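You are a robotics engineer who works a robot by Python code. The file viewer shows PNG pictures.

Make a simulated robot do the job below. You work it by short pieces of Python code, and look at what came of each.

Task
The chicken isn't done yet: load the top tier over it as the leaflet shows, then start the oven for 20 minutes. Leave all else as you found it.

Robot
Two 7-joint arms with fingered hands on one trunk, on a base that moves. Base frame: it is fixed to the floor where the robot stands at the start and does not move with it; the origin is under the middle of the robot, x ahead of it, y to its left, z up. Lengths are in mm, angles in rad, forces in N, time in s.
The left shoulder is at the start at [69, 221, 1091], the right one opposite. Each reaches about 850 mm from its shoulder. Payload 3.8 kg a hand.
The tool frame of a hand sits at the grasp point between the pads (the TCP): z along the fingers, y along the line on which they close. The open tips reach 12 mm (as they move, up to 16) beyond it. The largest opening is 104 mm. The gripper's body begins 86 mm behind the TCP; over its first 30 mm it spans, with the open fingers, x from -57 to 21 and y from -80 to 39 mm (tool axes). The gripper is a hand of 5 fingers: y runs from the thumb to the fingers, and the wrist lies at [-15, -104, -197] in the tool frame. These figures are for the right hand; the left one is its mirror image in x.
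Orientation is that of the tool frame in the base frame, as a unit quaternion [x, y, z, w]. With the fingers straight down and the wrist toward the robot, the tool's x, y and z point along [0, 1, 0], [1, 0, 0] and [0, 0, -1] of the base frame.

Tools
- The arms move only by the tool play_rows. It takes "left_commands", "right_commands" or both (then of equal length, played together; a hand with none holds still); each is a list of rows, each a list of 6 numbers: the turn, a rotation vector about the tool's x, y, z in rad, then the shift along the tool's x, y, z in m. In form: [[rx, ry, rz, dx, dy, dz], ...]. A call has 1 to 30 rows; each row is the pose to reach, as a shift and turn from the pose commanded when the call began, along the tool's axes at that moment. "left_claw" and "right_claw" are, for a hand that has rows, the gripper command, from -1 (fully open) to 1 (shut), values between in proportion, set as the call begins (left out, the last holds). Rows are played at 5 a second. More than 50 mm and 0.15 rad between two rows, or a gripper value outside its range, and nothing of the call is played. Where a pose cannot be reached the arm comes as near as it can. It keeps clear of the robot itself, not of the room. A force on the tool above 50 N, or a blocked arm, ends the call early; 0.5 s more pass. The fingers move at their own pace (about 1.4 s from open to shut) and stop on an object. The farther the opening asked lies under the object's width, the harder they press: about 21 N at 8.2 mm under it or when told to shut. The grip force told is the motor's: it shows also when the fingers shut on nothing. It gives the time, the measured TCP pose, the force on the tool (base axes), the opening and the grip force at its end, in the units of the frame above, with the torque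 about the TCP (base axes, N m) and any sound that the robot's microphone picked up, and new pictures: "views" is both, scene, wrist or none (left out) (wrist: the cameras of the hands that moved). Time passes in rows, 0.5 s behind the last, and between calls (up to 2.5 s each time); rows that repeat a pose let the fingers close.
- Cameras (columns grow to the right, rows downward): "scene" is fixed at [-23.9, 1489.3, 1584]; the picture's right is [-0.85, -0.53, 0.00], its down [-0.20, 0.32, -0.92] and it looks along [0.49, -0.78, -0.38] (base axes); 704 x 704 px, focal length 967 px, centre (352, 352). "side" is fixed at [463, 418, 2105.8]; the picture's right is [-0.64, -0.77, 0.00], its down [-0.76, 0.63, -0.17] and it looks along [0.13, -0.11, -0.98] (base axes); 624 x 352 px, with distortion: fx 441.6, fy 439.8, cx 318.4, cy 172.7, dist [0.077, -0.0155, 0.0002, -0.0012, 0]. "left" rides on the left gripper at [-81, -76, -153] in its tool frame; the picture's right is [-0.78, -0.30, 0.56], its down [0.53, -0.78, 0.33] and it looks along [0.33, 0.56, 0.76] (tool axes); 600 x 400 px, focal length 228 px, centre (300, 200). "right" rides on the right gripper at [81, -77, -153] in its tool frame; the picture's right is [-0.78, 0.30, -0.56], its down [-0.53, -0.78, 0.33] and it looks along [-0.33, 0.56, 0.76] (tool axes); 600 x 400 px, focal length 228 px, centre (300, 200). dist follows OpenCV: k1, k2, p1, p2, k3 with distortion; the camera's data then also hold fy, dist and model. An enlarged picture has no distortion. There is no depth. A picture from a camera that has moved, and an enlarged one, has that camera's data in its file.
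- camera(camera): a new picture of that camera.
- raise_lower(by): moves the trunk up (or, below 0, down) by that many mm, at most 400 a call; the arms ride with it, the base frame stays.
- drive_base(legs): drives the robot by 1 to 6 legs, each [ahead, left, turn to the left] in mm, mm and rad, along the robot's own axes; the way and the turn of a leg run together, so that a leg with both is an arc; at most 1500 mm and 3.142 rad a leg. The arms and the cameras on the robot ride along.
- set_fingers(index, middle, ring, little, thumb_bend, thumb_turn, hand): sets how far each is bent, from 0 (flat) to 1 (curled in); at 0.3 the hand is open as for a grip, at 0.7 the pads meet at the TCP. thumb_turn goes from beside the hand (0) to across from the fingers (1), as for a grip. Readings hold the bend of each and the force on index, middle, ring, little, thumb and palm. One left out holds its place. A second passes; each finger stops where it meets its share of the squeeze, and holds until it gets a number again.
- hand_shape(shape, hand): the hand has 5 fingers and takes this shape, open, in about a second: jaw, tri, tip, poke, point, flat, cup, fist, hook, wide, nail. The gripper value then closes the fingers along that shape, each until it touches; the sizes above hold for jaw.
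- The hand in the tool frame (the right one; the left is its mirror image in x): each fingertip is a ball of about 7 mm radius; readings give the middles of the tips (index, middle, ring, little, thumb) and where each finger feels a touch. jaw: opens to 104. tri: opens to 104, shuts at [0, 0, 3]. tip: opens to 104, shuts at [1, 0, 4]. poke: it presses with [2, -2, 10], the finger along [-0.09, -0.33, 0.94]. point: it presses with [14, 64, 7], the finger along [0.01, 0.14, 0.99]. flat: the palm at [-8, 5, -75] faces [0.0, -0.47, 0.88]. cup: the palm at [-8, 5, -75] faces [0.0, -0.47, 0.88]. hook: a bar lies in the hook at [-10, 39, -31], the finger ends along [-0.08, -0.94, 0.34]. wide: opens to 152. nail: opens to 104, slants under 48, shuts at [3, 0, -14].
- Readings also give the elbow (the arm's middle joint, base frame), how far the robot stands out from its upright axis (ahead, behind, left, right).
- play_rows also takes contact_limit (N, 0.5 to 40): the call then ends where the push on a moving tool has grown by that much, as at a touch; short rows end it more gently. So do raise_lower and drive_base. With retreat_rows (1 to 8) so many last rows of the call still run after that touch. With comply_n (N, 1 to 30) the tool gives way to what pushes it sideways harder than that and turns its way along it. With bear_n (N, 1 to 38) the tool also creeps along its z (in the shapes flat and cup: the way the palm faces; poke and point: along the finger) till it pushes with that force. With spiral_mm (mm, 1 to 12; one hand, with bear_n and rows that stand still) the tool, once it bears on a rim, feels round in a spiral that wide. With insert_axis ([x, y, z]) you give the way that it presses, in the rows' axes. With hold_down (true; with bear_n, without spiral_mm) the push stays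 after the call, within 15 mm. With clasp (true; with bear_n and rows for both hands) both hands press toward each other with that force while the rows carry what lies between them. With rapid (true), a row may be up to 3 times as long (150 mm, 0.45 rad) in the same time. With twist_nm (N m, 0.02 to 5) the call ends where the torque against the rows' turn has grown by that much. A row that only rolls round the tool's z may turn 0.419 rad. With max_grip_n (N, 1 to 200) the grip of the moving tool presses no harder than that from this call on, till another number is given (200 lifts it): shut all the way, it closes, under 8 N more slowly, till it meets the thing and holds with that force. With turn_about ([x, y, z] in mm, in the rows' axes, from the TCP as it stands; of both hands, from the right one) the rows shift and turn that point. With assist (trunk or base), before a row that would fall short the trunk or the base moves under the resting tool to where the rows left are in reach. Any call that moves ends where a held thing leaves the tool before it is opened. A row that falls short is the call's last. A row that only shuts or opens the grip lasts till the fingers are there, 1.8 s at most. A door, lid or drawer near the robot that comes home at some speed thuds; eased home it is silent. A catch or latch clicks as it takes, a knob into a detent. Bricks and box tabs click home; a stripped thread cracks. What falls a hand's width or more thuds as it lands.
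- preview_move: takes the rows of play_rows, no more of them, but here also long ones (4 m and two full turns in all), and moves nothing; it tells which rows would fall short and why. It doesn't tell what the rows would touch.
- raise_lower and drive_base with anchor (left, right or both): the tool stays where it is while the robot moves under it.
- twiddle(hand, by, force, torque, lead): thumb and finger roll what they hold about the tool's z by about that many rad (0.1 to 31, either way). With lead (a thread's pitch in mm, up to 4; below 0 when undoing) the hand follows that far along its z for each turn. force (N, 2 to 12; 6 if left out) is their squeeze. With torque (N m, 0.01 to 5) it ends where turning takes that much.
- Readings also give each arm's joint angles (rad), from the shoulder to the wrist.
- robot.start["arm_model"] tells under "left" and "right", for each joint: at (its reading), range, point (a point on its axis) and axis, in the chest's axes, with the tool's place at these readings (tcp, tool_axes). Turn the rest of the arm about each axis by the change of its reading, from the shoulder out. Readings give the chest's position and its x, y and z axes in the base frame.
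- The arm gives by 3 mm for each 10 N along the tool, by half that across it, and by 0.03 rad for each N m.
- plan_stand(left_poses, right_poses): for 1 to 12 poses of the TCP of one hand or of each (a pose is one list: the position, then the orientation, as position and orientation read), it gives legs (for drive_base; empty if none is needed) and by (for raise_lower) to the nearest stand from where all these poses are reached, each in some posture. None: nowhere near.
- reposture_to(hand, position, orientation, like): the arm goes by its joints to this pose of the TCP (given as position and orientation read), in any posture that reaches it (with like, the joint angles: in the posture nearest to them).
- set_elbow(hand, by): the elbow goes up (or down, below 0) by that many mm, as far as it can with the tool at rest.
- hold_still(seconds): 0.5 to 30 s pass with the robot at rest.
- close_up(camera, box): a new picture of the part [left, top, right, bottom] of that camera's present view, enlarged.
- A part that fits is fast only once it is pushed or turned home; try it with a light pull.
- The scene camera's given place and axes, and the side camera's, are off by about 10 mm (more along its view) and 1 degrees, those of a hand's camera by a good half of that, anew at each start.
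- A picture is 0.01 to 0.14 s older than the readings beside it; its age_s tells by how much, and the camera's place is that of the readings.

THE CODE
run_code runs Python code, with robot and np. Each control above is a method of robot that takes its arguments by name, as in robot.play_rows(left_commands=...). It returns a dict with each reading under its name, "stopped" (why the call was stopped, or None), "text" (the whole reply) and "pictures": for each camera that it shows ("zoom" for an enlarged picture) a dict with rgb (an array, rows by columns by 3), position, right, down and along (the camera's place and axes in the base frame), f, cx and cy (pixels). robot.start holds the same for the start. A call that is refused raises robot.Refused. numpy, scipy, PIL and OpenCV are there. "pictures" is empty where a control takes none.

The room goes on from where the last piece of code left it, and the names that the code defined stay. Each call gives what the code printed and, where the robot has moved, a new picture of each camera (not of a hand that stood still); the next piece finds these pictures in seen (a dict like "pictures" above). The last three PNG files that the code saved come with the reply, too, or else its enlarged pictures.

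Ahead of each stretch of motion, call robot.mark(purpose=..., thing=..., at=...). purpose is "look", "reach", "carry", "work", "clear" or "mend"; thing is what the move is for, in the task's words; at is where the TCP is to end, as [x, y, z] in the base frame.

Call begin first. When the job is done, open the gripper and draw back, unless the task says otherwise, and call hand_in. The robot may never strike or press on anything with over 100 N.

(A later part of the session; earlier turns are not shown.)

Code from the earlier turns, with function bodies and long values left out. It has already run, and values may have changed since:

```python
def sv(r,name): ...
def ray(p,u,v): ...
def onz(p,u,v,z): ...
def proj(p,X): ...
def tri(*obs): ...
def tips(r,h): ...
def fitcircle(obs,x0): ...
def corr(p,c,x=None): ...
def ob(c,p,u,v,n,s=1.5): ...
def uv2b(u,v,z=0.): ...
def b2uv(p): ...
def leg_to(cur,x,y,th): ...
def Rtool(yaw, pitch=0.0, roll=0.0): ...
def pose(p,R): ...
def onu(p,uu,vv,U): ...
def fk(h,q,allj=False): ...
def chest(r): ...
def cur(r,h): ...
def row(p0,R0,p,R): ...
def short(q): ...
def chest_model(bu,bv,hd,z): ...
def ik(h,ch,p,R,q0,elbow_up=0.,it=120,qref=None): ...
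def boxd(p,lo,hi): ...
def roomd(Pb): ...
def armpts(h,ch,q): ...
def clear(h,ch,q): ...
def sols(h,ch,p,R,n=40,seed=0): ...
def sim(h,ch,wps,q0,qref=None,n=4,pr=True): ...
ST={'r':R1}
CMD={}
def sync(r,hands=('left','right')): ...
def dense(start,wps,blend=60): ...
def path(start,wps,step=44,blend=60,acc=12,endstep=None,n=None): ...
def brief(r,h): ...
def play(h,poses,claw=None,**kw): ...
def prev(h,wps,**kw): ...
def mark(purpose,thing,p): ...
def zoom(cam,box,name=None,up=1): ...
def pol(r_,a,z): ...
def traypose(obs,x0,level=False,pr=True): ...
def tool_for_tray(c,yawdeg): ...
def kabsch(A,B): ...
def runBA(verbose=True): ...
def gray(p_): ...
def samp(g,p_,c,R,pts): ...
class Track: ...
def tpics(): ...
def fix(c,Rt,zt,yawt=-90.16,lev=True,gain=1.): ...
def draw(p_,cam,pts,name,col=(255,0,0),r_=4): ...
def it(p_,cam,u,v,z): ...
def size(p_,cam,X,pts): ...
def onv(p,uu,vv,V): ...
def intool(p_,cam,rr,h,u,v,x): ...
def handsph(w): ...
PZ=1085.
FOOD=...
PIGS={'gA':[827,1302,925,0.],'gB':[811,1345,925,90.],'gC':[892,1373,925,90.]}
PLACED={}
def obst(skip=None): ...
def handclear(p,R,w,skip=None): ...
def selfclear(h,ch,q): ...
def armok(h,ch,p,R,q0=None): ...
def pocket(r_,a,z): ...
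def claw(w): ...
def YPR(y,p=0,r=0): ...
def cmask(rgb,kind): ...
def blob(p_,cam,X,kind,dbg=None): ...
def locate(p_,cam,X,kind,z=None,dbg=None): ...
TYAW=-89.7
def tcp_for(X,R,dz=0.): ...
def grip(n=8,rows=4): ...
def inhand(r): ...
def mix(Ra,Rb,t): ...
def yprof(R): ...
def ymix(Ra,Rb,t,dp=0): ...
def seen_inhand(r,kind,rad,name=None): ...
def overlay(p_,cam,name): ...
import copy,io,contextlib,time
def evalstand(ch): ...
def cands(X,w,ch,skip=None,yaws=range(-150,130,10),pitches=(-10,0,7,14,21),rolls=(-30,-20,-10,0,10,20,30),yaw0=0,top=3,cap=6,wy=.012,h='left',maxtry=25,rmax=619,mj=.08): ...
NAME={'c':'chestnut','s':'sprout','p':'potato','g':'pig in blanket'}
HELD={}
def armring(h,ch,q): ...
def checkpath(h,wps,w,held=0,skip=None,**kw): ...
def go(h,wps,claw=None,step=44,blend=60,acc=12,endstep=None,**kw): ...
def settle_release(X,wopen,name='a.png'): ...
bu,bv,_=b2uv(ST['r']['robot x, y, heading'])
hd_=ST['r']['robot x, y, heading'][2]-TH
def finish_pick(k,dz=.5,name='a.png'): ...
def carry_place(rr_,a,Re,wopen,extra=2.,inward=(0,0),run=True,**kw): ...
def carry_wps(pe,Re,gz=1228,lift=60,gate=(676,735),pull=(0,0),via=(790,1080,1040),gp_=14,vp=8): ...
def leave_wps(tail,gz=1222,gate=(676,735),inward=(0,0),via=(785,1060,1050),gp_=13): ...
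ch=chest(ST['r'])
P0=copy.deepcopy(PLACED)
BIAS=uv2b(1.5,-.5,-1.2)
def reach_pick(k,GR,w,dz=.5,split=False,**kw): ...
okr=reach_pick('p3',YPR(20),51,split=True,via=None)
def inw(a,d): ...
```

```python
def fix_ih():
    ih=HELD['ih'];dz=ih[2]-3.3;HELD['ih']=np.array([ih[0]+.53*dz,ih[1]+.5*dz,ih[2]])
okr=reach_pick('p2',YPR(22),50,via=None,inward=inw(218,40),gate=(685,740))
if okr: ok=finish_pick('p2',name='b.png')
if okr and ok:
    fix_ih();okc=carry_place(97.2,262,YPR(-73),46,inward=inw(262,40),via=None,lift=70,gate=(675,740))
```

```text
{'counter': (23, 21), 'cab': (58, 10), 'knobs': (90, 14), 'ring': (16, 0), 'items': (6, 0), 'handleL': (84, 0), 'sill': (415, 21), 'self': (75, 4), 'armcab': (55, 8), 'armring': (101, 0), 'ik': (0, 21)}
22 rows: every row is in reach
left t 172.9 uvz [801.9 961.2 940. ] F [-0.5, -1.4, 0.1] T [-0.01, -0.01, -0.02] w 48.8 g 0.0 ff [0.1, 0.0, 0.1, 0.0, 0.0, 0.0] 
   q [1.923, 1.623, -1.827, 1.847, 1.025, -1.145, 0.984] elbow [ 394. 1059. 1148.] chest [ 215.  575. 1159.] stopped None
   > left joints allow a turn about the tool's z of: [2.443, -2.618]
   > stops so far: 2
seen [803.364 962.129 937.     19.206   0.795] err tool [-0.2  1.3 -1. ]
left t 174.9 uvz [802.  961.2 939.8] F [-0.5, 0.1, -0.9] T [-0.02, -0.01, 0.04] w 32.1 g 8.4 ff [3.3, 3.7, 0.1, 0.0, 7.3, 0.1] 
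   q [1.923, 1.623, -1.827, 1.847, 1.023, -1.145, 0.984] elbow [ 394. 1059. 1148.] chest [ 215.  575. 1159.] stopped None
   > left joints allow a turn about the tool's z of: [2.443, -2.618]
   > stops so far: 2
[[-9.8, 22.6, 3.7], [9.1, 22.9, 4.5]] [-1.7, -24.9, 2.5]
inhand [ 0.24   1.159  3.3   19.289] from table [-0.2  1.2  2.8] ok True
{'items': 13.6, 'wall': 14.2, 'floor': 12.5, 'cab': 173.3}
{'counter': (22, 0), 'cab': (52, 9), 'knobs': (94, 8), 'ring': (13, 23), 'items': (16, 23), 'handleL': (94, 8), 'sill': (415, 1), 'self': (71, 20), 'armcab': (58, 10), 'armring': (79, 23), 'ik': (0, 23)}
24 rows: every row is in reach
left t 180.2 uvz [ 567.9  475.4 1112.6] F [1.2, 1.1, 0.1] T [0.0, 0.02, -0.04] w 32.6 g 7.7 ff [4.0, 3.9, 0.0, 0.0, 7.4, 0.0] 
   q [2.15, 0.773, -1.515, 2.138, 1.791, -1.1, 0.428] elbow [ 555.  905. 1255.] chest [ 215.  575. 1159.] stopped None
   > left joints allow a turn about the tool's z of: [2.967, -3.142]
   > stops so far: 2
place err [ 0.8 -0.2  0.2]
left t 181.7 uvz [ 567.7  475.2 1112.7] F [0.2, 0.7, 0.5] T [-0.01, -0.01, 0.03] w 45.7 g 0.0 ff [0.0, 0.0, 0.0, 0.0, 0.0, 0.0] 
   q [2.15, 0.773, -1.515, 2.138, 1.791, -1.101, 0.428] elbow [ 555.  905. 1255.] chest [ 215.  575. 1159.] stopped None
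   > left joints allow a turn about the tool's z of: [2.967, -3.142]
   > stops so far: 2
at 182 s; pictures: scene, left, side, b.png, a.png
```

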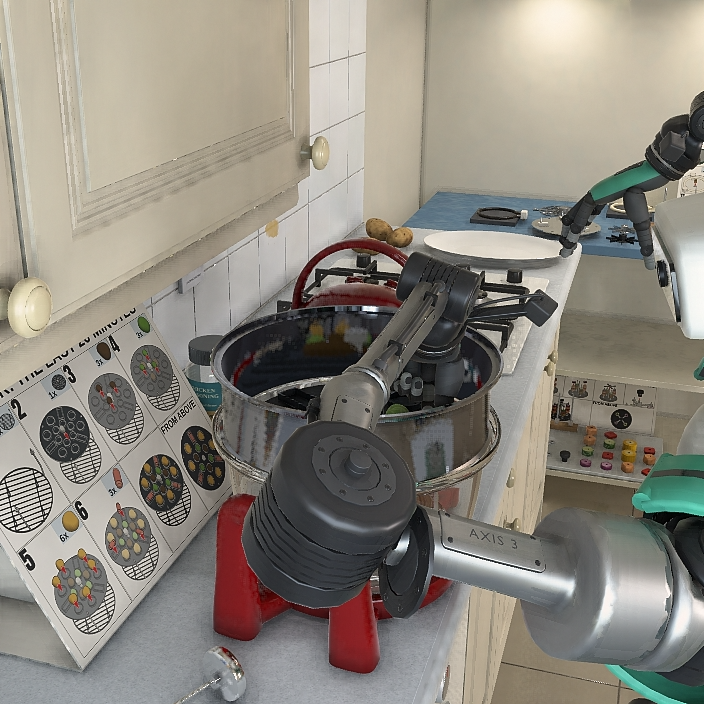

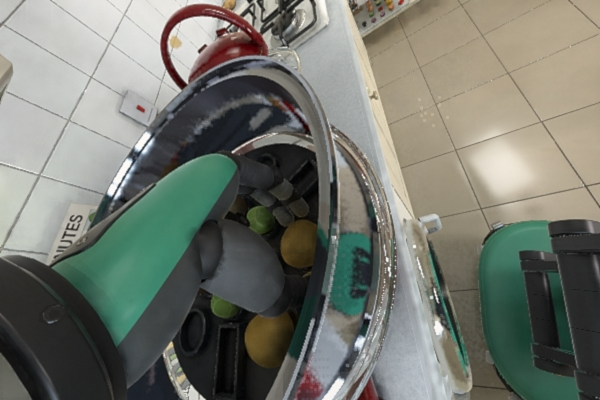

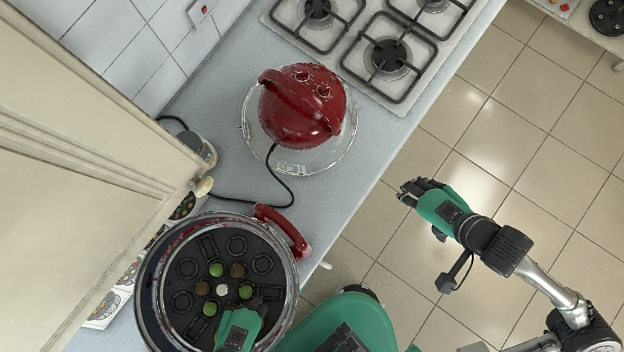

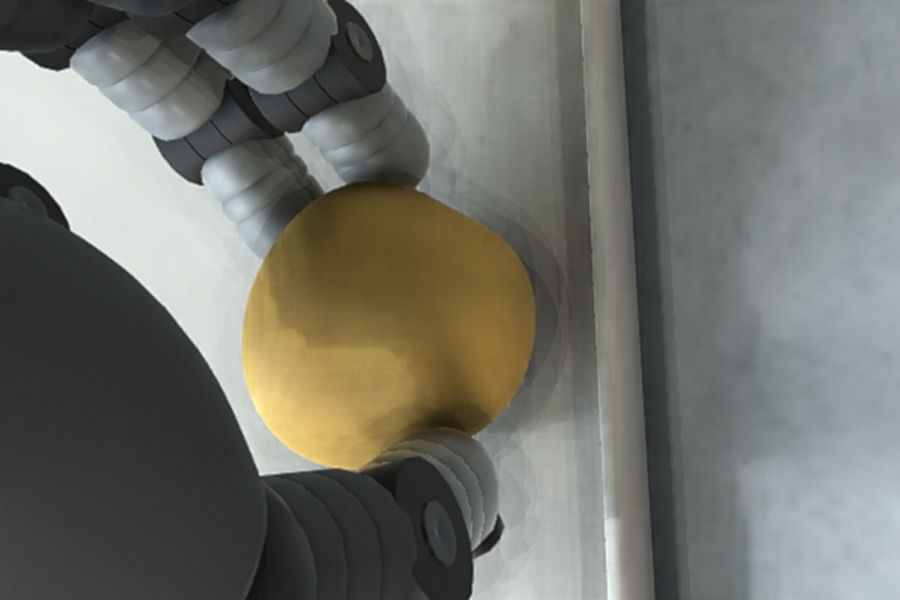

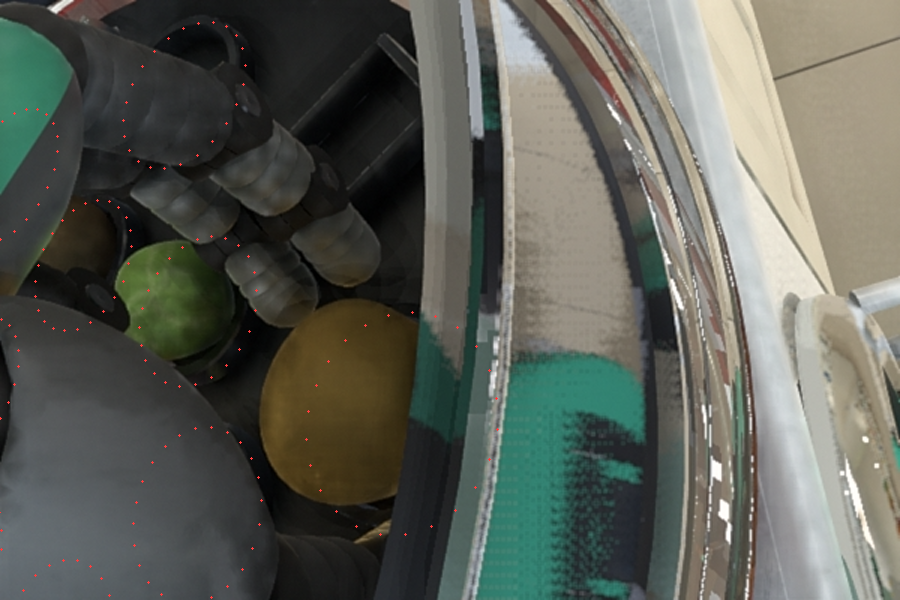

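```python
okr=reach_pick('p1',YPR(22),50,via=(770,880,1075),inward=inw(262,40),gate=(670,745))
if okr: ok=finish_pick('p1',name='b.png')
if okr and ok:
    fix_ih();okc=carry_place(97.2,338,YPR(-33),46,inward=inw(338,35),via=(780,890,1065),lift=55,gate=(672,745))
```

```text
{'counter': (23, 24), 'cab': (38, 18), 'knobs': (76, 17), 'ring': (16, 0), 'items': (8, 0), 'handleL': (91, 12), 'sill': (416, 24), 'self': (71, 0), 'armcab': (38, 18), 'armring': (89, 0), 'ik': (0, 24)}
25 rows: every row is in reach
left t 187.0 uvz [882.4 960.5 940.2] F [-0.8, 0.5, -0.2] T [-0.01, 0.02, -0.04] w 50.0 g 0.2 ff [0.1, 0.1, 0.0, 0.1, 0.0, 0.0] 
   q [1.822, 1.36, -1.763, 1.484, 1.11, -1.054, 0.904] elbow [ 466. 1025. 1159.] chest [ 213.  575. 1161.] stopped None
   > left joints allow a turn about the tool's z of: [1.571, -1.571]
   > stops so far: 2
seen [882.895 959.884 937.     19.085   0.815] err tool [-0.9  0.3 -0.8]
left t 188.9 uvz [882.5 960.7 940.3] F [0.5, -0.1, 0.7] T [0.02, 0.01, -0.02] w 32.3 g 6.8 ff [3.1, 2.8, 0.1, 0.0, 5.7, 0.0] 
   q [1.822, 1.36, -1.761, 1.484, 1.11, -1.054, 0.904] elbow [ 466. 1025. 1159.] chest [ 214.  575. 1161.] stopped None
   > left joints allow a turn about the tool's z of: [1.571, -1.571]
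   > stops so far: 2
[[-9.0, 21.6, 4.2], [9.7, 23.7, 2.8]] [0.3, -23.5, 2.8]
inhand [-0.272 -0.889  3.3   19.077] from table [-1.   0.2  3.3] ok True
{'items': 11.9, 'wall': 16.7, 'floor': 13.0, 'cab': 128.2}
{'counter': (22, 0), 'cab': (60, 3), 'knobs': (95, 4), 'ring': (20, 25), 'items': (14, 25), 'handleL': (92, 8), 'sill': (416, 1), 'self': (84, 15), 'armcab': (57, 11), 'armring': (57, 25), 'ik': (0, 25)}
26 rows: every row is in reach
left t 194.6 uvz [ 627.3  371.  1115.3] F [0.1, 0.7, -0.8] T [0.0, 0.0, 0.01] w 30.2 g 7.8 ff [3.7, 3.4, 0.0, 0.0, 6.7, 0.0] 
   q [2.145, 0.29, -1.552, 1.751, 1.417, -1.377, 1.199] elbow [ 574.  767. 1279.] chest [ 216.  574. 1160.] stopped None
   > left joints allow a turn about the tool's z of: [2.443, -1.745]
   > stops so far: 2
place err [ 2.9 -0.3 -2. ]
left t 195.2 uvz [ 632.   371.1 1113. ] F [-0.6, -0.6, -0.1] T [-0.02, -0.02, -0.03] w 30.7 g 8.2 ff [4.0, 3.3, 0.1, 0.0, 7.1, 0.0] 
   q [2.14, 0.29, -1.555, 1.742, 1.412, -1.372, 1.19] elbow [ 577.  769. 1276.] chest [ 216.  574. 1160.] stopped None
   > left joints allow a turn about the tool's z of: [2.443, -1.745]
   > stops so far: 2
left t 196.7 uvz [ 631.7  371.3 1113.2] F [-0.5, -0.1, 0.9] T [-0.01, 0.01, -0.04] w 45.6 g 0.1 ff [0.0, 0.0, 0.1, 0.0, 0.0, 0.1] 
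   q [2.14, 0.29, -1.555, 1.742, 1.412, -1.372, 1.192] elbow [ 574.  768. 1276.] chest [ 216.  574. 1160.] stopped None
   > left joints allow a turn about the tool's z of: [2.443, -1.745]
   > stops so far: 2
at 197 s; pictures: scene, left, side, b.png, a.png
```

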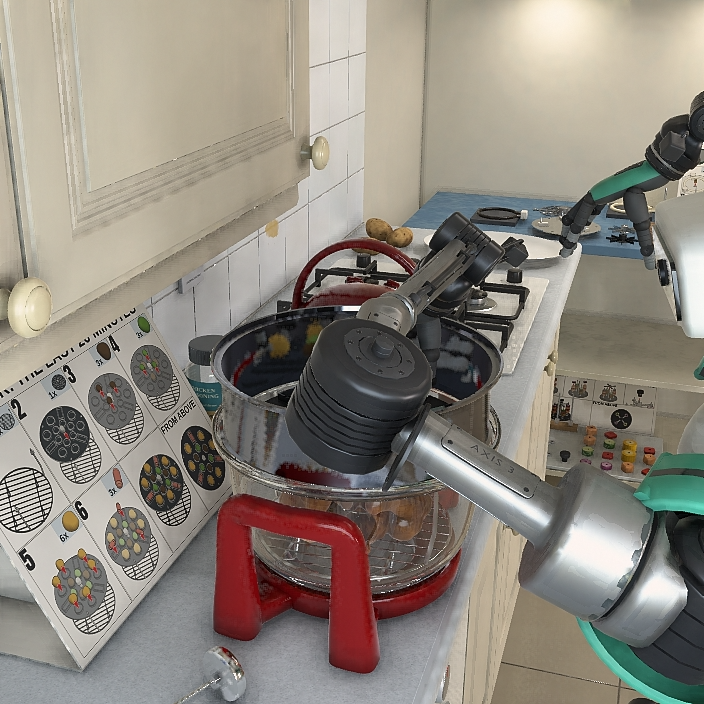

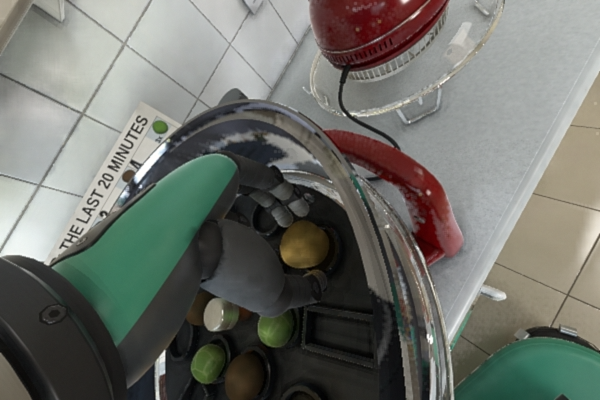

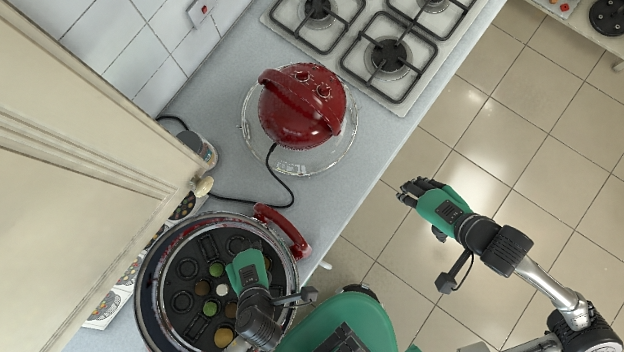

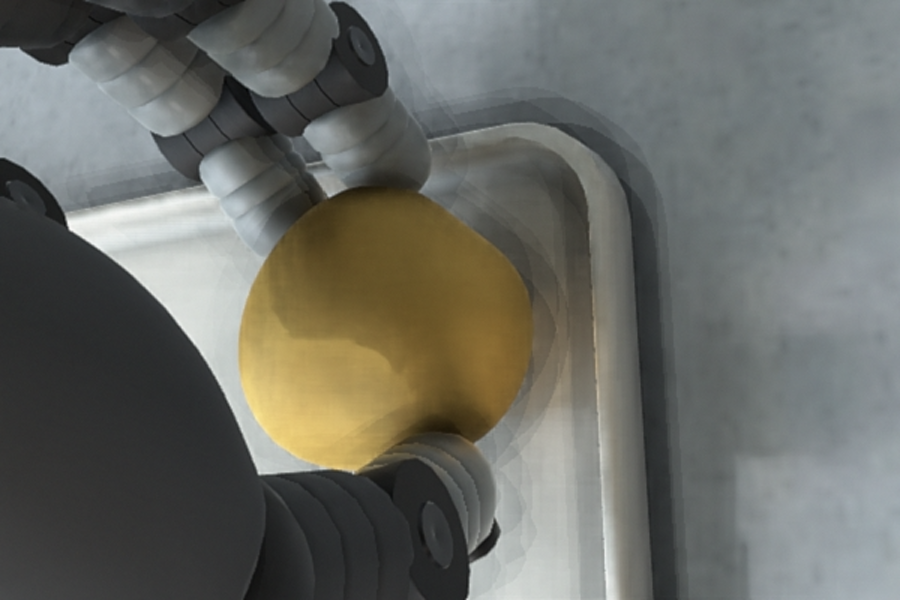

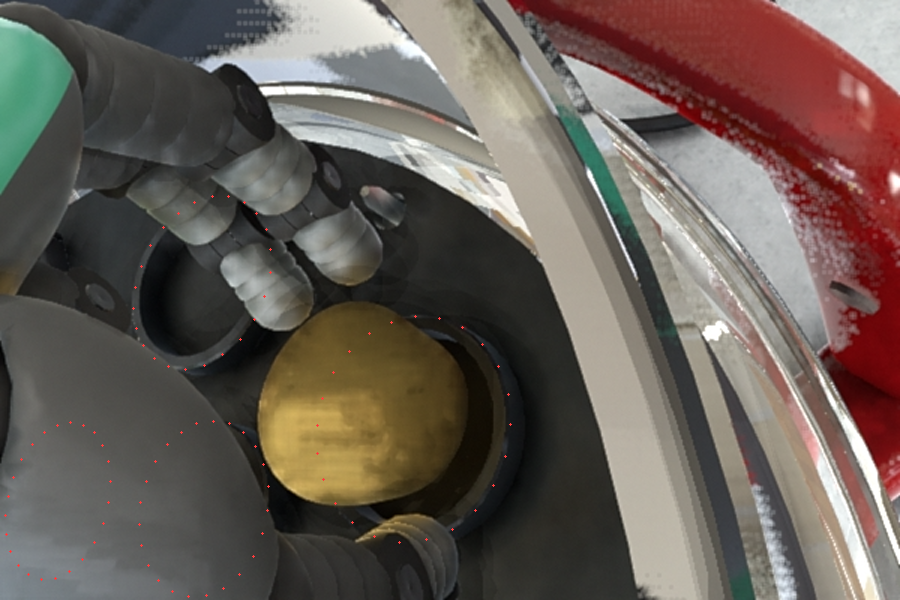

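```python
def settle_release(X,wopen,name='a.png'):
    r=ST['r'];k=HELD['k'];p,R=cur(r,'left');ff=r['left_finger forces']
    if r['stopped'] or ff[4]<1.5: print('CHECK');return False
    e=uv2b(*X)-(p+R@HELD['ih']);print('place err',b2uv(e).round(1))
    if np.linalg.norm(e)>9: print('TOO FAR');return False
    if np.linalg.norm(e)>4.5: r=play('left',[(CMD['left'][0]+.7*e,CMD['left'][1])])
    mark('clear',NAME[k[0]],CMD['left'][0])
    r=play('left',[CMD['left']],claw=claw(wopen))
    overlay(zoom('left',[220,150,430,290],None,1.5),'left',name)
    if k[0]!='g': PLACED[k]=[X[0],X[1],PZ+HELD['h'],HELD['rad']]
    return True
C=cands(np.array(FOOD['p4'])+[0,0,.5,0],50,chest(ST['r']),'p4',yaws=range(10,91,5),pitches=(0,),rolls=(0,),yaw0=35,top=2,cap=10,rmax=605)
okr=reach_pick('p4',C[0][5],50,via=(775,1060,1055),inward=inw(338,35))
if okr: ok=finish_pick('p4',name='b.png')
if okr and ok:
    fix_ih();okc=carry_place(97.2,22,YPR(4),46,inward=inw(22,40),pull=(10,-15),via=(780,1080,1045))
```

```text
ypr (10, 0, 0) score 9.7 {'items': 12, 'floor': 18, 'rim': 56, 'wall': 101, 'cab': 189} reach 599 [ 1.9  1.7 -1.8  0.7  1.9 -1.  -0.6] (0.71, 290, array([ 373., 1065., 1147.]))
  ypr (75, 0, 0) score 9.5 {'items': 11, 'floor': 18, 'rim': 37, 'wall': 104, 'cab': 146} reach 558 [ 1.7  1.7 -1.6  1.1  1.  -1.2  1.1] (0.83, 290, array([ 370., 1066., 1154.]))
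{'counter': (23, 30), 'cab': (59, 13), 'knobs': (86, 13), 'ring': (19, 0), 'items': (4, 0), 'handleL': (118, 11), 'sill': (76, 30), 'self': (92, 6), 'armcab': (57, 10), 'armring': (73, 0), 'ik': (0, 30)}
31 rows: every row is in reach
left t 202.9 uvz [ 707.7 1303.2  940.1] F [0.2, -0.7, -0.1] T [0.04, -0.04, 0.03] w 49.0 g 0.1 ff [0.1, 0.1, 0.0, 0.1, 0.1, 0.0] 
   q [2.002, 1.71, -1.836, 0.747, 1.885, -1.021, -0.635] elbow [ 370. 1066. 1142.] chest [ 214.  575. 1158.] stopped None
   > left joints allow a turn about the tool's z of: [0.175, -1.92]
   > stops so far: 2
seen [ 707.458 1303.719  937.      19.275    0.666] err tool [ 0.4  0.4 -0.9]
left t 204.8 uvz [ 707.8 1303.1  940.6] F [-0.3, -0.3, -0.1] T [-0.04, 0.01, 0.0] w 32.8 g 6.7 ff [2.6, 2.8, 0.0, 0.0, 5.2, 0.1] 
   q [2.004, 1.71, -1.836, 0.749, 1.883, -1.021, -0.635] elbow [ 370. 1066. 1142.] chest [ 214.  575. 1158.] stopped None
   > left joints allow a turn about the tool's z of: [0.175, -1.92]
   > stops so far: 2
[[-7.9, 21.8, 4.0], [8.1, 23.4, 4.3]] [-0.9, -24.0, 3.2]
inhand [ 0.922 -0.498  3.3   19.094] from table [0.5 0.4 3.6] ok True
{'items': 17.0, 'wall': 11.8, 'floor': 13.3, 'cab': 89.1}
{'counter': (21, 0), 'cab': (59, 24), 'knobs': (89, 14), 'ring': (16, 30), 'items': (18, 0), 'handleL': (114, 15), 'sill': (78, 0), 'self': (88, 19), 'armcab': (50, 21), 'armring': (39, 30), 'ik': (0, 30)}
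31 rows: every row is in reach
left t 211.0 uvz [ 701.   369.3 1113.1] F [0.0, 0.3, 0.9] T [-0.01, 0.02, 0.0] w 30.9 g 8.2 ff [2.8, 3.3, 0.1, 0.0, 6.4, 0.0] 
   q [2.093, 0.07, -1.567, 1.365, 1.3, -1.698, 1.56] elbow [ 569.  705. 1267.] chest [ 215.  576. 1159.] stopped None
   > left joints allow a turn about the tool's z of: [2.443, -0.873]
   > stops so far: 2
place err [1.6 1.  0.5]
left t 212.5 uvz [ 701.   369.4 1113.5] F [-0.7, -0.2, 0.8] T [0.02, 0.0, 0.01] w 45.6 g 0.0 ff [0.0, 0.1, 0.0, 0.0, 0.0, 0.0] 
   q [2.093, 0.07, -1.567, 1.365, 1.3, -1.698, 1.56] elbow [ 570.  704. 1267.] chest [ 214.  576. 1159.] stopped None
   > left joints allow a turn about the tool's z of: [2.443, -0.873]
   > stops so far: 2
at 213 s; pictures: scene, left, side, b.png, a.png
```

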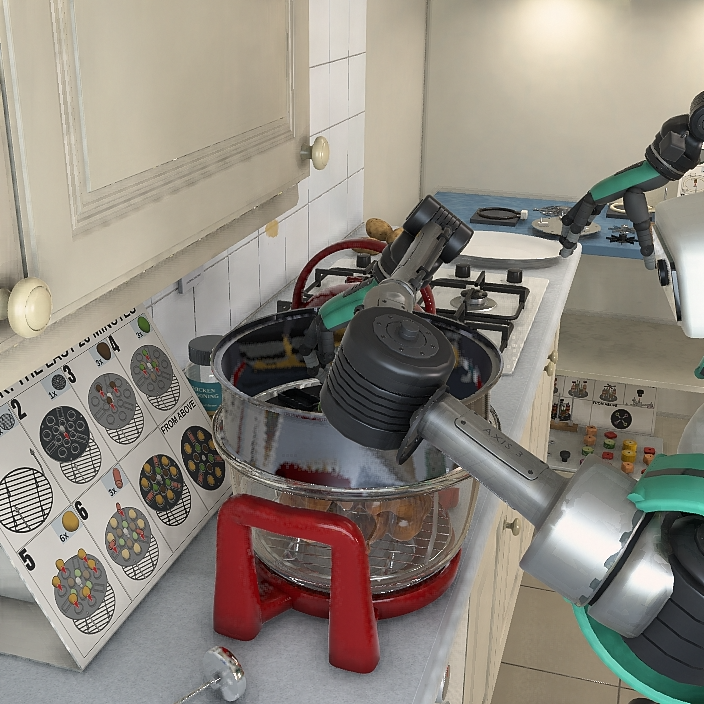

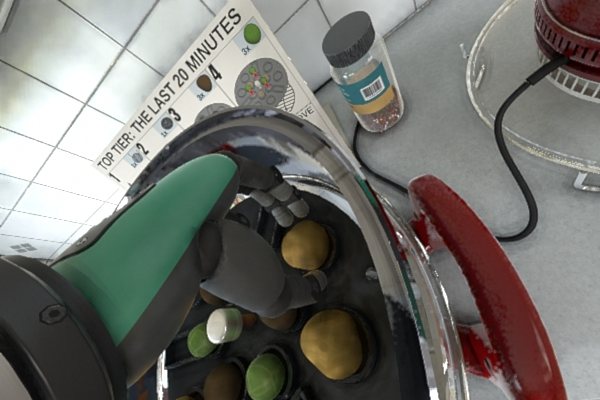

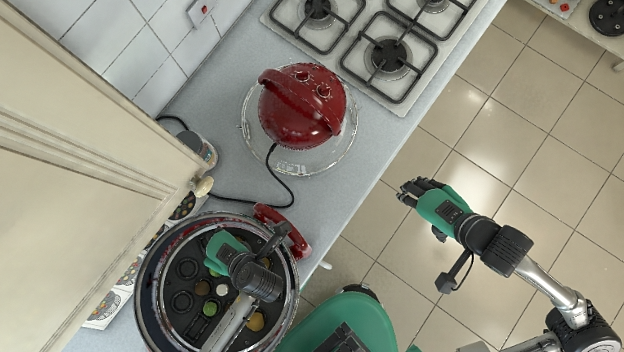

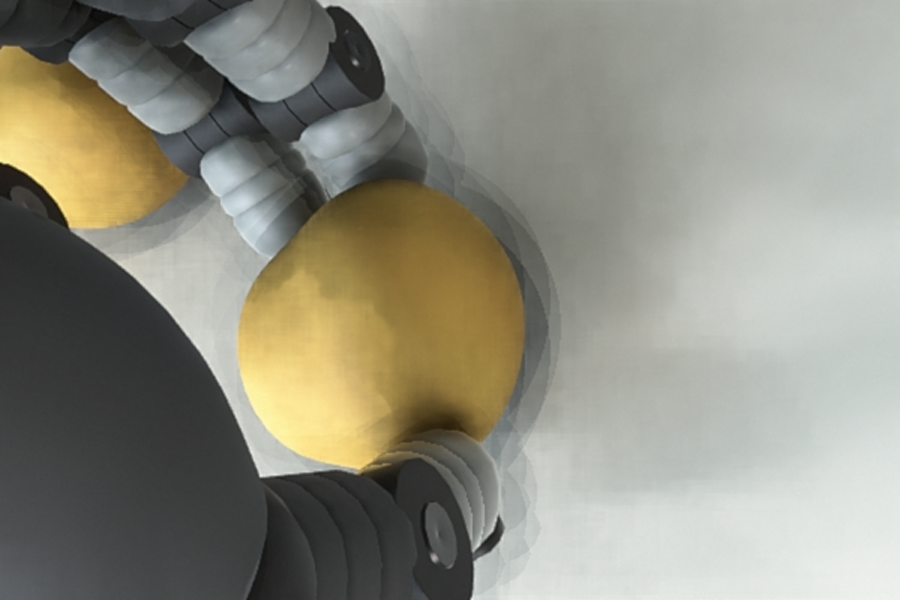

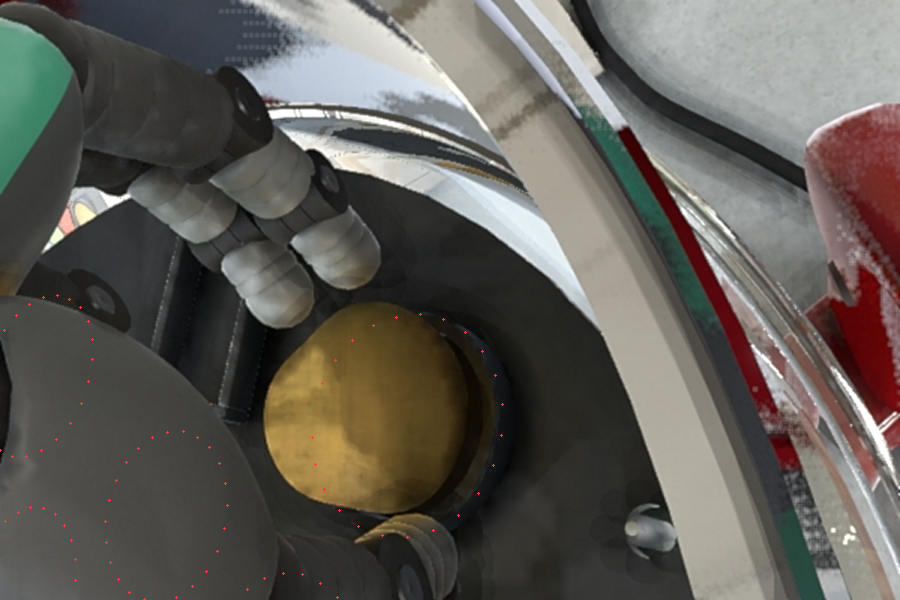

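```python
okr=reach_pick('p5',YPR(55,8),50,via=(780,1060,1055),inward=inw(22,40))
if okr: ok=finish_pick('p5',name='b.png')
if okr and ok:
    fix_ih();okc=carry_place(97.2,98,YPR(-55,8,13),46,inward=inw(98,60),pull=(0,-20),via=(780,1080,1045))
```

```text
{'counter': (20, 31), 'cab': (60, 3), 'knobs': (95, 13), 'ring': (16, 0), 'items': (8, 0), 'handleL': (115, 12), 'sill': (31, 31), 'self': (89, 8), 'armcab': (53, 4), 'armring': (59, 0), 'ik': (0, 31)}
32 rows: every row is in reach
left t 218.9 uvz [ 761.3 1355.3  941.4] F [-0.6, 0.7, -0.3] T [0.01, -0.04, -0.02] w 49.1 g 0.0 ff [0.0, 0.0, 0.0, 0.0, 0.0, 0.0] 
   q [1.77, 1.541, -1.765, 0.705, 1.299, -0.778, 0.543] elbow [ 419. 1053. 1145.] chest [ 216.  575. 1157.] stopped None
   > left joints allow a turn about the tool's z of: [0.349, -0.698]
   > stops so far: 2
seen [ 763.421 1354.305  937.      19.104    0.938] err tool [-1.7 -0.1  0.4]
left t 221.0 uvz [ 761.3 1355.2  941.8] F [0.4, 0.0, 0.4] T [0.01, 0.01, 0.01] w 30.8 g 7.3 ff [3.5, 3.2, 0.1, 0.0, 5.8, 0.0] 
   q [1.77, 1.541, -1.765, 0.705, 1.297, -0.78, 0.543] elbow [ 419. 1053. 1145.] chest [ 216.  575. 1157.] stopped None
   > left joints allow a turn about the tool's z of: [0.349, -0.698]
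   > stops so far: 2
[[-8.5, 21.6, 3.8], [8.6, 21.8, 3.6]] [0.0, -23.4, 3.1]
inhand [-2.618 -0.341  3.3   18.642] from table [-1.6 -0.2  4.8] ok True
{'items': 17.2, 'wall': 10.9, 'floor': 11.4, 'cab': 50.0}
{'counter': (21, 0), 'cab': (27, 25), 'knobs': (92, 15), 'ring': (13, 30), 'items': (17, 0), 'handleL': (114, 16), 'sill': (34, 0), 'self': (99, 20), 'armcab': (40, 25), 'armring': (50, 30), 'ik': (0, 30)}
31 rows: every row is in reach
left t 227.1 uvz [ 758.9  477.3 1114.4] F [0.2, 0.1, 0.1] T [0.06, 0.02, 0.0] w 29.5 g 8.3 ff [5.1, 3.8, 0.1, 0.0, 6.7, 0.0] 
   q [1.894, 0.674, -1.389, 1.791, 1.26, -1.197, 0.424] elbow [ 580.  875. 1206.] chest [ 216.  575. 1159.] stopped None
   > left joints allow a turn about the tool's z of: [1.92, -2.793]
   > stops so far: 2
place err [ 2.4 -0.6  0.6]
left t 228.6 uvz [ 758.5  477.5 1114.2] F [0.2, 1.2, -0.7] T [0.0, -0.03, 0.03] w 46.1 g 0.1 ff [0.0, 0.0, 0.1, 0.0, 0.1, 0.0] 
   q [1.892, 0.674, -1.389, 1.792, 1.26, -1.197, 0.424] elbow [ 580.  875. 1206.] chest [ 216.  575. 1159.] stopped None
   > left joints allow a turn about the tool's z of: [1.92, -2.793]
   > stops so far: 2
at 229 s; pictures: scene, left, side, b.png, a.png
```

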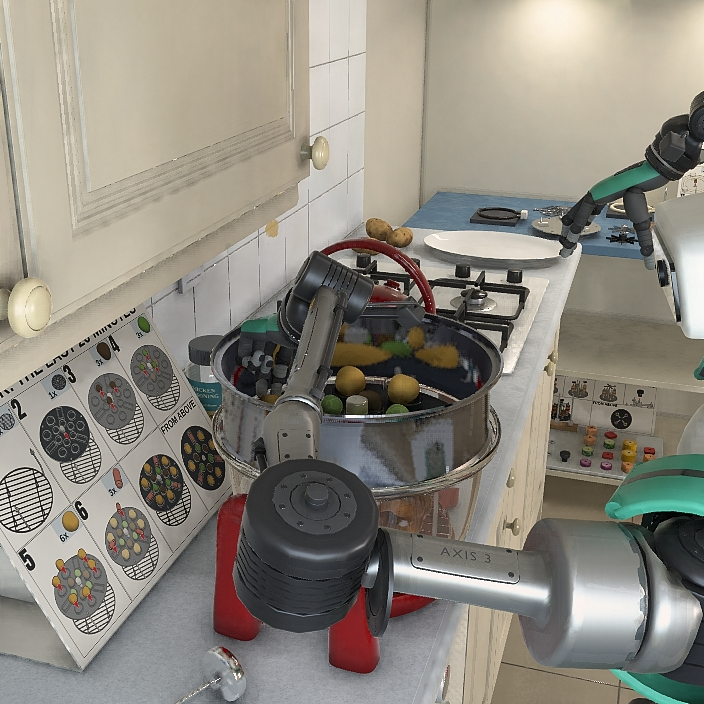

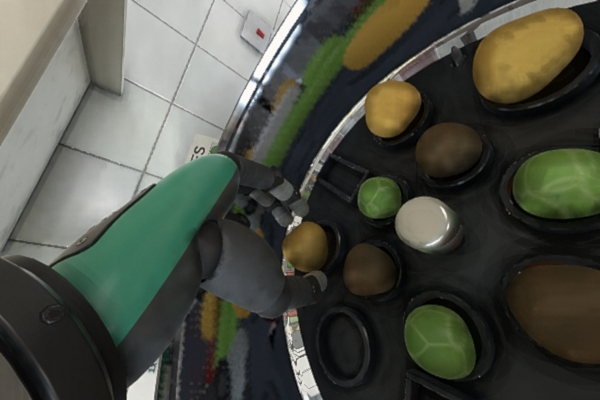

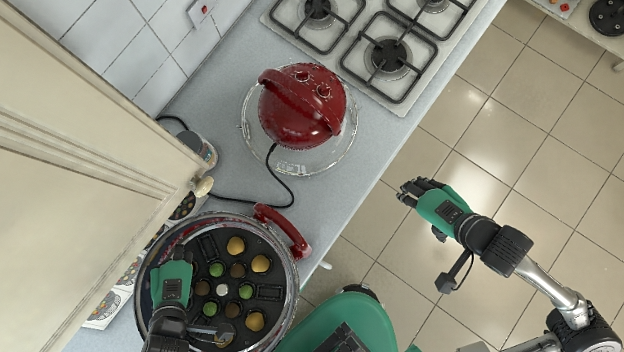

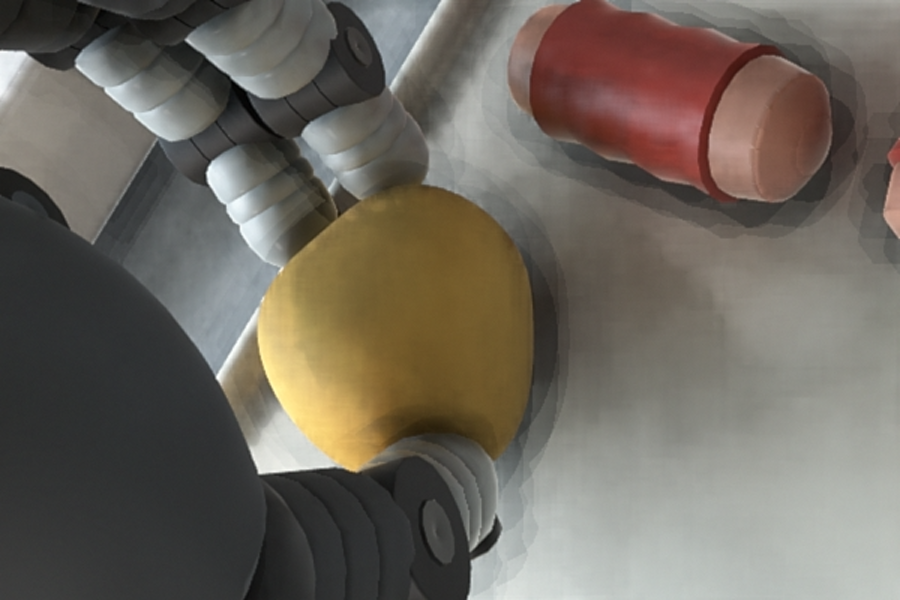

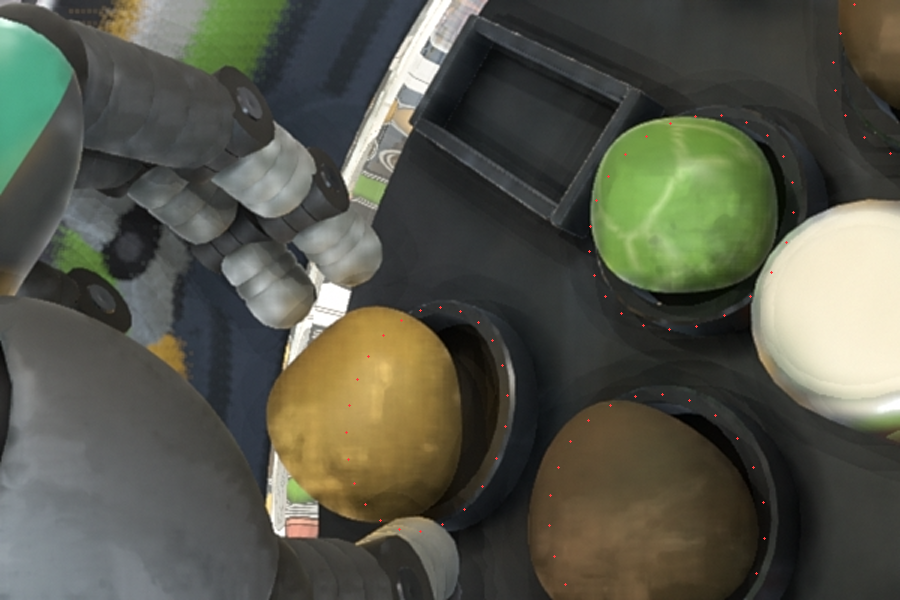

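```python
P0=copy.deepcopy(PLACED);PLACED['t']=[*pocket(97.2,142,23),19.5]
F0=copy.deepcopy(FOOD);FOOD.clear()
def trough(a,z=13.): return pocket(99.7,a,z)
for z in(1160,1100,1040):
    ch=chest_model(bu,bv,hd_,z);print('=====',z)
    for a,ys,ros in((60,(60,),(-10,0)),(60,(-120,),(5,10,15,20)),(180,(0,),(5,10,15,20)),(300,(-60,),(-10,-5,0))):
        print(a,end='');c=cands(trough(a,18),30,ch,None,yaws=ys,pitches=(-10,0,10),rolls=ros,yaw0=ys[0],top=1,cap=8,mj=.05)
        if not c: print(' none')
    for k,ys,ros,pis in(('gA',(90,80),(-15,-10,-5,0),(0,5,10,15,20)),('gB',(0,10,20),(0,10,15,20,25),(0,5,10,15,20)),('gC',(0,10,20,30,40,50),(0,10,20,30),(15,20,25,30,35))):
        print(k,end='');c=cands(np.array(PIGS[k][:3])+[0,0,3],32,ch,k,yaws=ys,pitches=pis,rolls=ros,yaw0=ys[0],top=2,cap=4,wy=.12,rmax=618)
        if not c: print(' none')
PLACED.clear();PLACED.update(P0);FOOD.update(F0)
```

```text
===== 1160
60 none
60  ypr (-120, -10, 20) score -13.0 {'items': -11, 'wall': 14, 'floor': 0, 'cab': -9} reach 539 [ 1.8  0.3 -1.2  1.2  1.7 -1.4 -1. ] (0.58, 163, array([ 599.,  770., 1188.]))
180  ypr (0, 10, 10) score 0.5 {'items': 2, 'wall': 6, 'floor': 3, 'cab': 124} reach 350 [ 2.1  0.6 -1.5  2.1  1.2 -1.9  1.6] (0.08, 101, array([ 574.,  865., 1246.]))
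300  ypr (-60, 10, 0) score 2.2 {'items': 4, 'wall': 13, 'floor': 3, 'cab': 175} reach 350 [ 1.9  0.6 -1.3  2.1  1.3 -1.2  0.9] (0.37, 89, array([ 587.,  853., 1212.]))
gA  ypr (80, 20, 0) score -2.1 {'items': 1, 'floor': 1, 'rim': 50, 'wall': 123, 'cab': 162} reach 598 [ 1.6  1.3 -1.7  0.8  0.7 -1.1  1.5] (0.72, 273, array([ 482., 1019., 1138.]))
  ypr (80, 20, -5) score -2.7 {'items': 1, 'floor': 1, 'rim': 49, 'wall': 122, 'cab': 165} reach 587 [ 1.6  1.4 -1.7  0.9  0.7 -1.   1.6] (0.83, 279, array([ 461., 1032., 1140.]))
gB  ypr (0, 10, 25) score 0.5 {'items': 18, 'floor': 5, 'rim': 28, 'wall': 92, 'cab': 178} reach 615 [ 1.3  1.4 -1.4  0.5  2.1 -0.6 -1. ] (0.47, 284, array([ 441., 1043., 1135.]))
  ypr (10, 10, 25) score -0.2 {'items': 24, 'floor': 5, 'rim': 24, 'wall': 92, 'cab': 172} reach 606 [ 1.5  1.5 -1.6  0.7  1.7 -0.5 -0.5] (0.62, 286, array([ 433., 1048., 1142.]))
gC none
===== 1100
60 none
60  ypr (-120, -10, 20) score -13.0 {'items': -11, 'wall': 14, 'floor': 0, 'cab': -9} reach 546 [ 1.9  0.3 -1.1  1.2  1.7 -1.5 -1. ] (0.47, 149, array([ 611.,  758., 1154.]))
180  ypr (0, 10, 5) score -1.2 {'items': 3, 'wall': 0, 'floor': 3, 'cab': 126} reach 354 [ 2.2  0.7 -1.4  2.1  1.3 -1.9  1.5] (0.07, 58, array([ 578.,  875., 1206.]))
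300  ypr (-60, 10, 0) score 2.2 {'items': 4, 'wall': 13, 'floor': 3, 'cab': 175} reach 365 [ 2.1  0.6 -1.2  2.1  1.4 -1.3  0.8] (0.43, 42, array([ 599.,  841., 1177.]))
gA  ypr (80, 20, 0) score -2.1 {'items': 1, 'floor': 1, 'rim': 50, 'wall': 123, 'cab': 162} reach 583 [ 1.7  1.4 -1.6  0.9  0.6 -1.2  1.4] (0.8, 281, array([ 471., 1033., 1090.]))
  ypr (80, 15, 0) score -2.6 {'items': 0, 'floor': 3, 'rim': 47, 'wall': 119, 'cab': 148} reach 593 [ 1.8  1.4 -1.6  0.8  0.7 -1.2  1.3] (0.77, 279, array([ 481., 1027., 1093.]))
gB  ypr (0, 10, 25) score 1.1 {'items': 18, 'floor': 5, 'rim': 28, 'wall': 92, 'cab': 178} reach 606 [ 1.7  1.6 -1.5  0.7  1.8 -0.7 -0.9] (0.63, 289, array([ 429., 1053., 1092.]))
  ypr (0, 5, 25) score 1.0 {'items': 17, 'floor': 7, 'rim': 27, 'wall': 92, 'cab': 161} reach 615 [ 1.7  1.5 -1.4  0.5  1.7 -0.8 -0.9] (0.48, 285, array([ 455., 1041., 1093.]))
gC  ypr (20, 35, 30) score -12.1 {'items': 8, 'floor': -3, 'rim': 11, 'wall': 79, 'cab': 228} reach 615 [ 1.5  1.3 -1.5  0.5  0.5 -0.2  0.9] (0.48, 275, array([ 489., 1020., 1066.]))
===== 1040
60 none
60  ypr (-120, -10, 20) score -13.0 {'items': -11, 'wall': 14, 'floor': 0, 'cab': -9} reach 551 [ 2.2  0.2 -1.1  1.2  1.8 -1.6 -0.9] (0.36, 126, array([ 630.,  743., 1120.]))
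180 none
300  ypr (-60, -10, -10) score -9.1 {'items': -7, 'wall': 26, 'floor': 1, 'cab': 142} reach 461 [ 2.3  0.3 -1.1  1.7  1.8 -1.6  0.8] (0.4, 19, array([ 621.,  777., 1145.]))
gA  ypr (80, 20, 0) score -2.1 {'items': 1, 'floor': 1, 'rim': 50, 'wall': 123, 'cab': 162} reach 569 [ 1.9  1.5 -1.4  1.   0.6 -1.3  1.2] (0.67, 287, array([ 473., 1039., 1033.]))
  ypr (80, 15, 0) score -2.6 {'items': 0, 'floor': 3, 'rim': 47, 'wall': 119, 'cab': 148} reach 581 [ 2.   1.5 -1.4  0.9  0.6 -1.3  1.1] (0.67, 285, array([ 484., 1033., 1036.]))
gB  ypr (0, 5, 25) score 1.3 {'items': 17, 'floor': 7, 'rim': 27, 'wall': 92, 'cab': 161} reach 609 [ 2.   1.5 -1.3  0.6  1.4 -1.  -0.9] (0.57, 288, array([ 463., 1043., 1041.]))
  ypr (0, 10, 25) score 1.2 {'items': 18, 'floor': 5, 'rim': 28, 'wall': 92, 'cab': 178} reach 600 [ 2.   1.6 -1.3  0.7  1.6 -0.9 -0.8] (0.7, 290, array([ 437., 1052., 1036.]))
gC  ypr (20, 25, 30) score -7.5 {'items': 17, 'floor': 0, 'rim': 9, 'wall': 78, 'cab': 195} reach 613 [ 1.9  1.4 -1.5  0.5  1.  -0.5 -0. ] (0.51, 279, array([ 506., 1021., 1032.]))
  ypr (10, 30, 30) score -8.4 {'items': 16, 'floor': -2, 'rim': 10, 'wall': 80, 'cab': 215} reach 610 [ 1.8  1.5 -1.4  0.6  1.5 -0.3 -0.5] (0.57, 285, array([ 481., 1035., 1026.]))
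at 229 s; pictures: none, as the robot has not moved
```

```python
C=cands(pocket(97.2,142,25),46,chest(ST['r']),None,yaws=range(-60,11,10),pitches=(8,12,16),rolls=(0,5,10,15),yaw0=-25,top=3,cap=10,maxtry=80,mj=.2)
okr=reach_pick('p6',YPR(47,20),51,dz=1.,via=(780,1060,1055),inward=inw(98,60))
if okr: ok=finish_pick('p6',dz=1.,name='b.png')
if okr and ok:
    fix_ih();okc=carry_place(97.2,142,C[0][5],46,extra=2.5,inward=inw(142,50),pull=(-15,-20),via=(785,1080,1045))
```

```text
ypr (-30, 8, 15) score 7.9 {'items': 10, 'wall': 13, 'floor': 10, 'cab': 78} reach 377 [ 2.   0.7 -1.5  2.   1.1 -1.5  0.9] (0.48, 147, array([ 570.,  893., 1226.]))
  ypr (-20, 8, 15) score 7.9 {'items': 15, 'wall': 13, 'floor': 10, 'cab': 78} reach 388 [ 2.   0.7 -1.5  2.   1.1 -1.7  1.1] (0.35, 146, array([ 576.,  872., 1236.]))
  ypr (-10, 8, 15) score 7.8 {'items': 16, 'wall': 13, 'floor': 10, 'cab': 79} reach 403 [ 2.1  0.6 -1.5  1.9  1.1 -1.8  1.2] (0.24, 145, array([ 580.,  850., 1244.]))
{'counter': (14, 29), 'cab': (30, 2), 'knobs': (94, 12), 'ring': (15, 0), 'items': (8, 0), 'handleL': (117, 0), 'sill': (94, 29), 'self': (109, 6), 'armcab': (41, 2), 'armring': (56, 0), 'ik': (0, 29)}
30 rows: every row is in reach
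left t 235.0 uvz [ 877.4 1302.2  939.2] F [0.1, -1.6, 0.5] T [-0.02, 0.01, 0.01] w 49.7 g 0.1 ff [0.0, 0.0, 0.1, 0.0, 0.0, 0.0] 
   q [1.67, 1.316, -1.796, 0.618, 1.168, -0.534, 0.744] elbow [ 477. 1022. 1138.] chest [ 217.  574. 1154.] stopped None
   > left joints allow a turn about the tool's z of: [0.0, -0.524]
   > stops so far: 2
seen [ 879.917 1299.337  937.      18.734    0.47 ] err tool [-2.7  0.1 -2.2]
left t 236.9 uvz [ 877.4 1302.3  939.2] F [0.2, 0.2, -0.3] T [0.02, 0.02, -0.01] w 31.4 g 8.0 ff [4.1, 3.6, 0.0, 0.0, 7.6, 0.0] 
   q [1.67, 1.316, -1.796, 0.618, 1.166, -0.536, 0.744] elbow [ 477. 1022. 1138.] chest [ 217.  574. 1154.] stopped None
   > left joints allow a turn about the tool's z of: [0.0, -0.524]
   > stops so far: 2
[[-8.0, 20.9, 3.8], [9.1, 22.9, 2.9]] [-0.1, -24.4, 3.3]
inhand [-2.8   -0.511  3.3   18.63 ] from table [-2.8 -0.1  2.3] ok True
{'items': 12.3, 'wall': 9.5, 'floor': 10.1, 'cab': 75.9}
{'counter': (22, 0), 'cab': (48, 23), 'knobs': (96, 14), 'ring': (11, 28), 'items': (13, 28), 'handleL': (66, 28), 'sill': (97, 0), 'self': (72, 19), 'armcab': (44, 21), 'armring': (55, 28), 'ik': (0, 28)}
29 rows: every row is in reach
left t 243.2 uvz [ 723.2  540.4 1114.7] F [0.9, -3.7, 3.4] T [-0.02, -0.01, 0.04] w 29.9 g 8.1 ff [5.0, 3.5, 0.1, 0.0, 7.4, 0.0] 
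   q [1.96, 0.747, -1.398, 2.035, 1.1, -1.559, 0.906] elbow [ 573.  894. 1217.] chest [ 216.  575. 1155.] stopped None
   > left joints allow a turn about the tool's z of: [3.316, -2.443]
   > stops so far: 2
place err [ 3.2 -0.2 -1. ]
left t 245.1 uvz [ 724.5  540.7 1114.6] F [-0.7, 0.1, 0.7] T [0.0, 0.02, 0.01] w 45.7 g 0.1 ff [0.0, 0.0, 0.0, 0.1, 0.1, 0.1] 
   q [1.96, 0.745, -1.396, 2.032, 1.101, -1.56, 0.906] elbow [ 573.  894. 1217.] chest [ 216.  575. 1155.] stopped None
   > left joints allow a turn about the tool's z of: [3.142, -2.443]
   > stops so far: 2
at 245 s; pictures: scene, left, side, b.png, a.png
```

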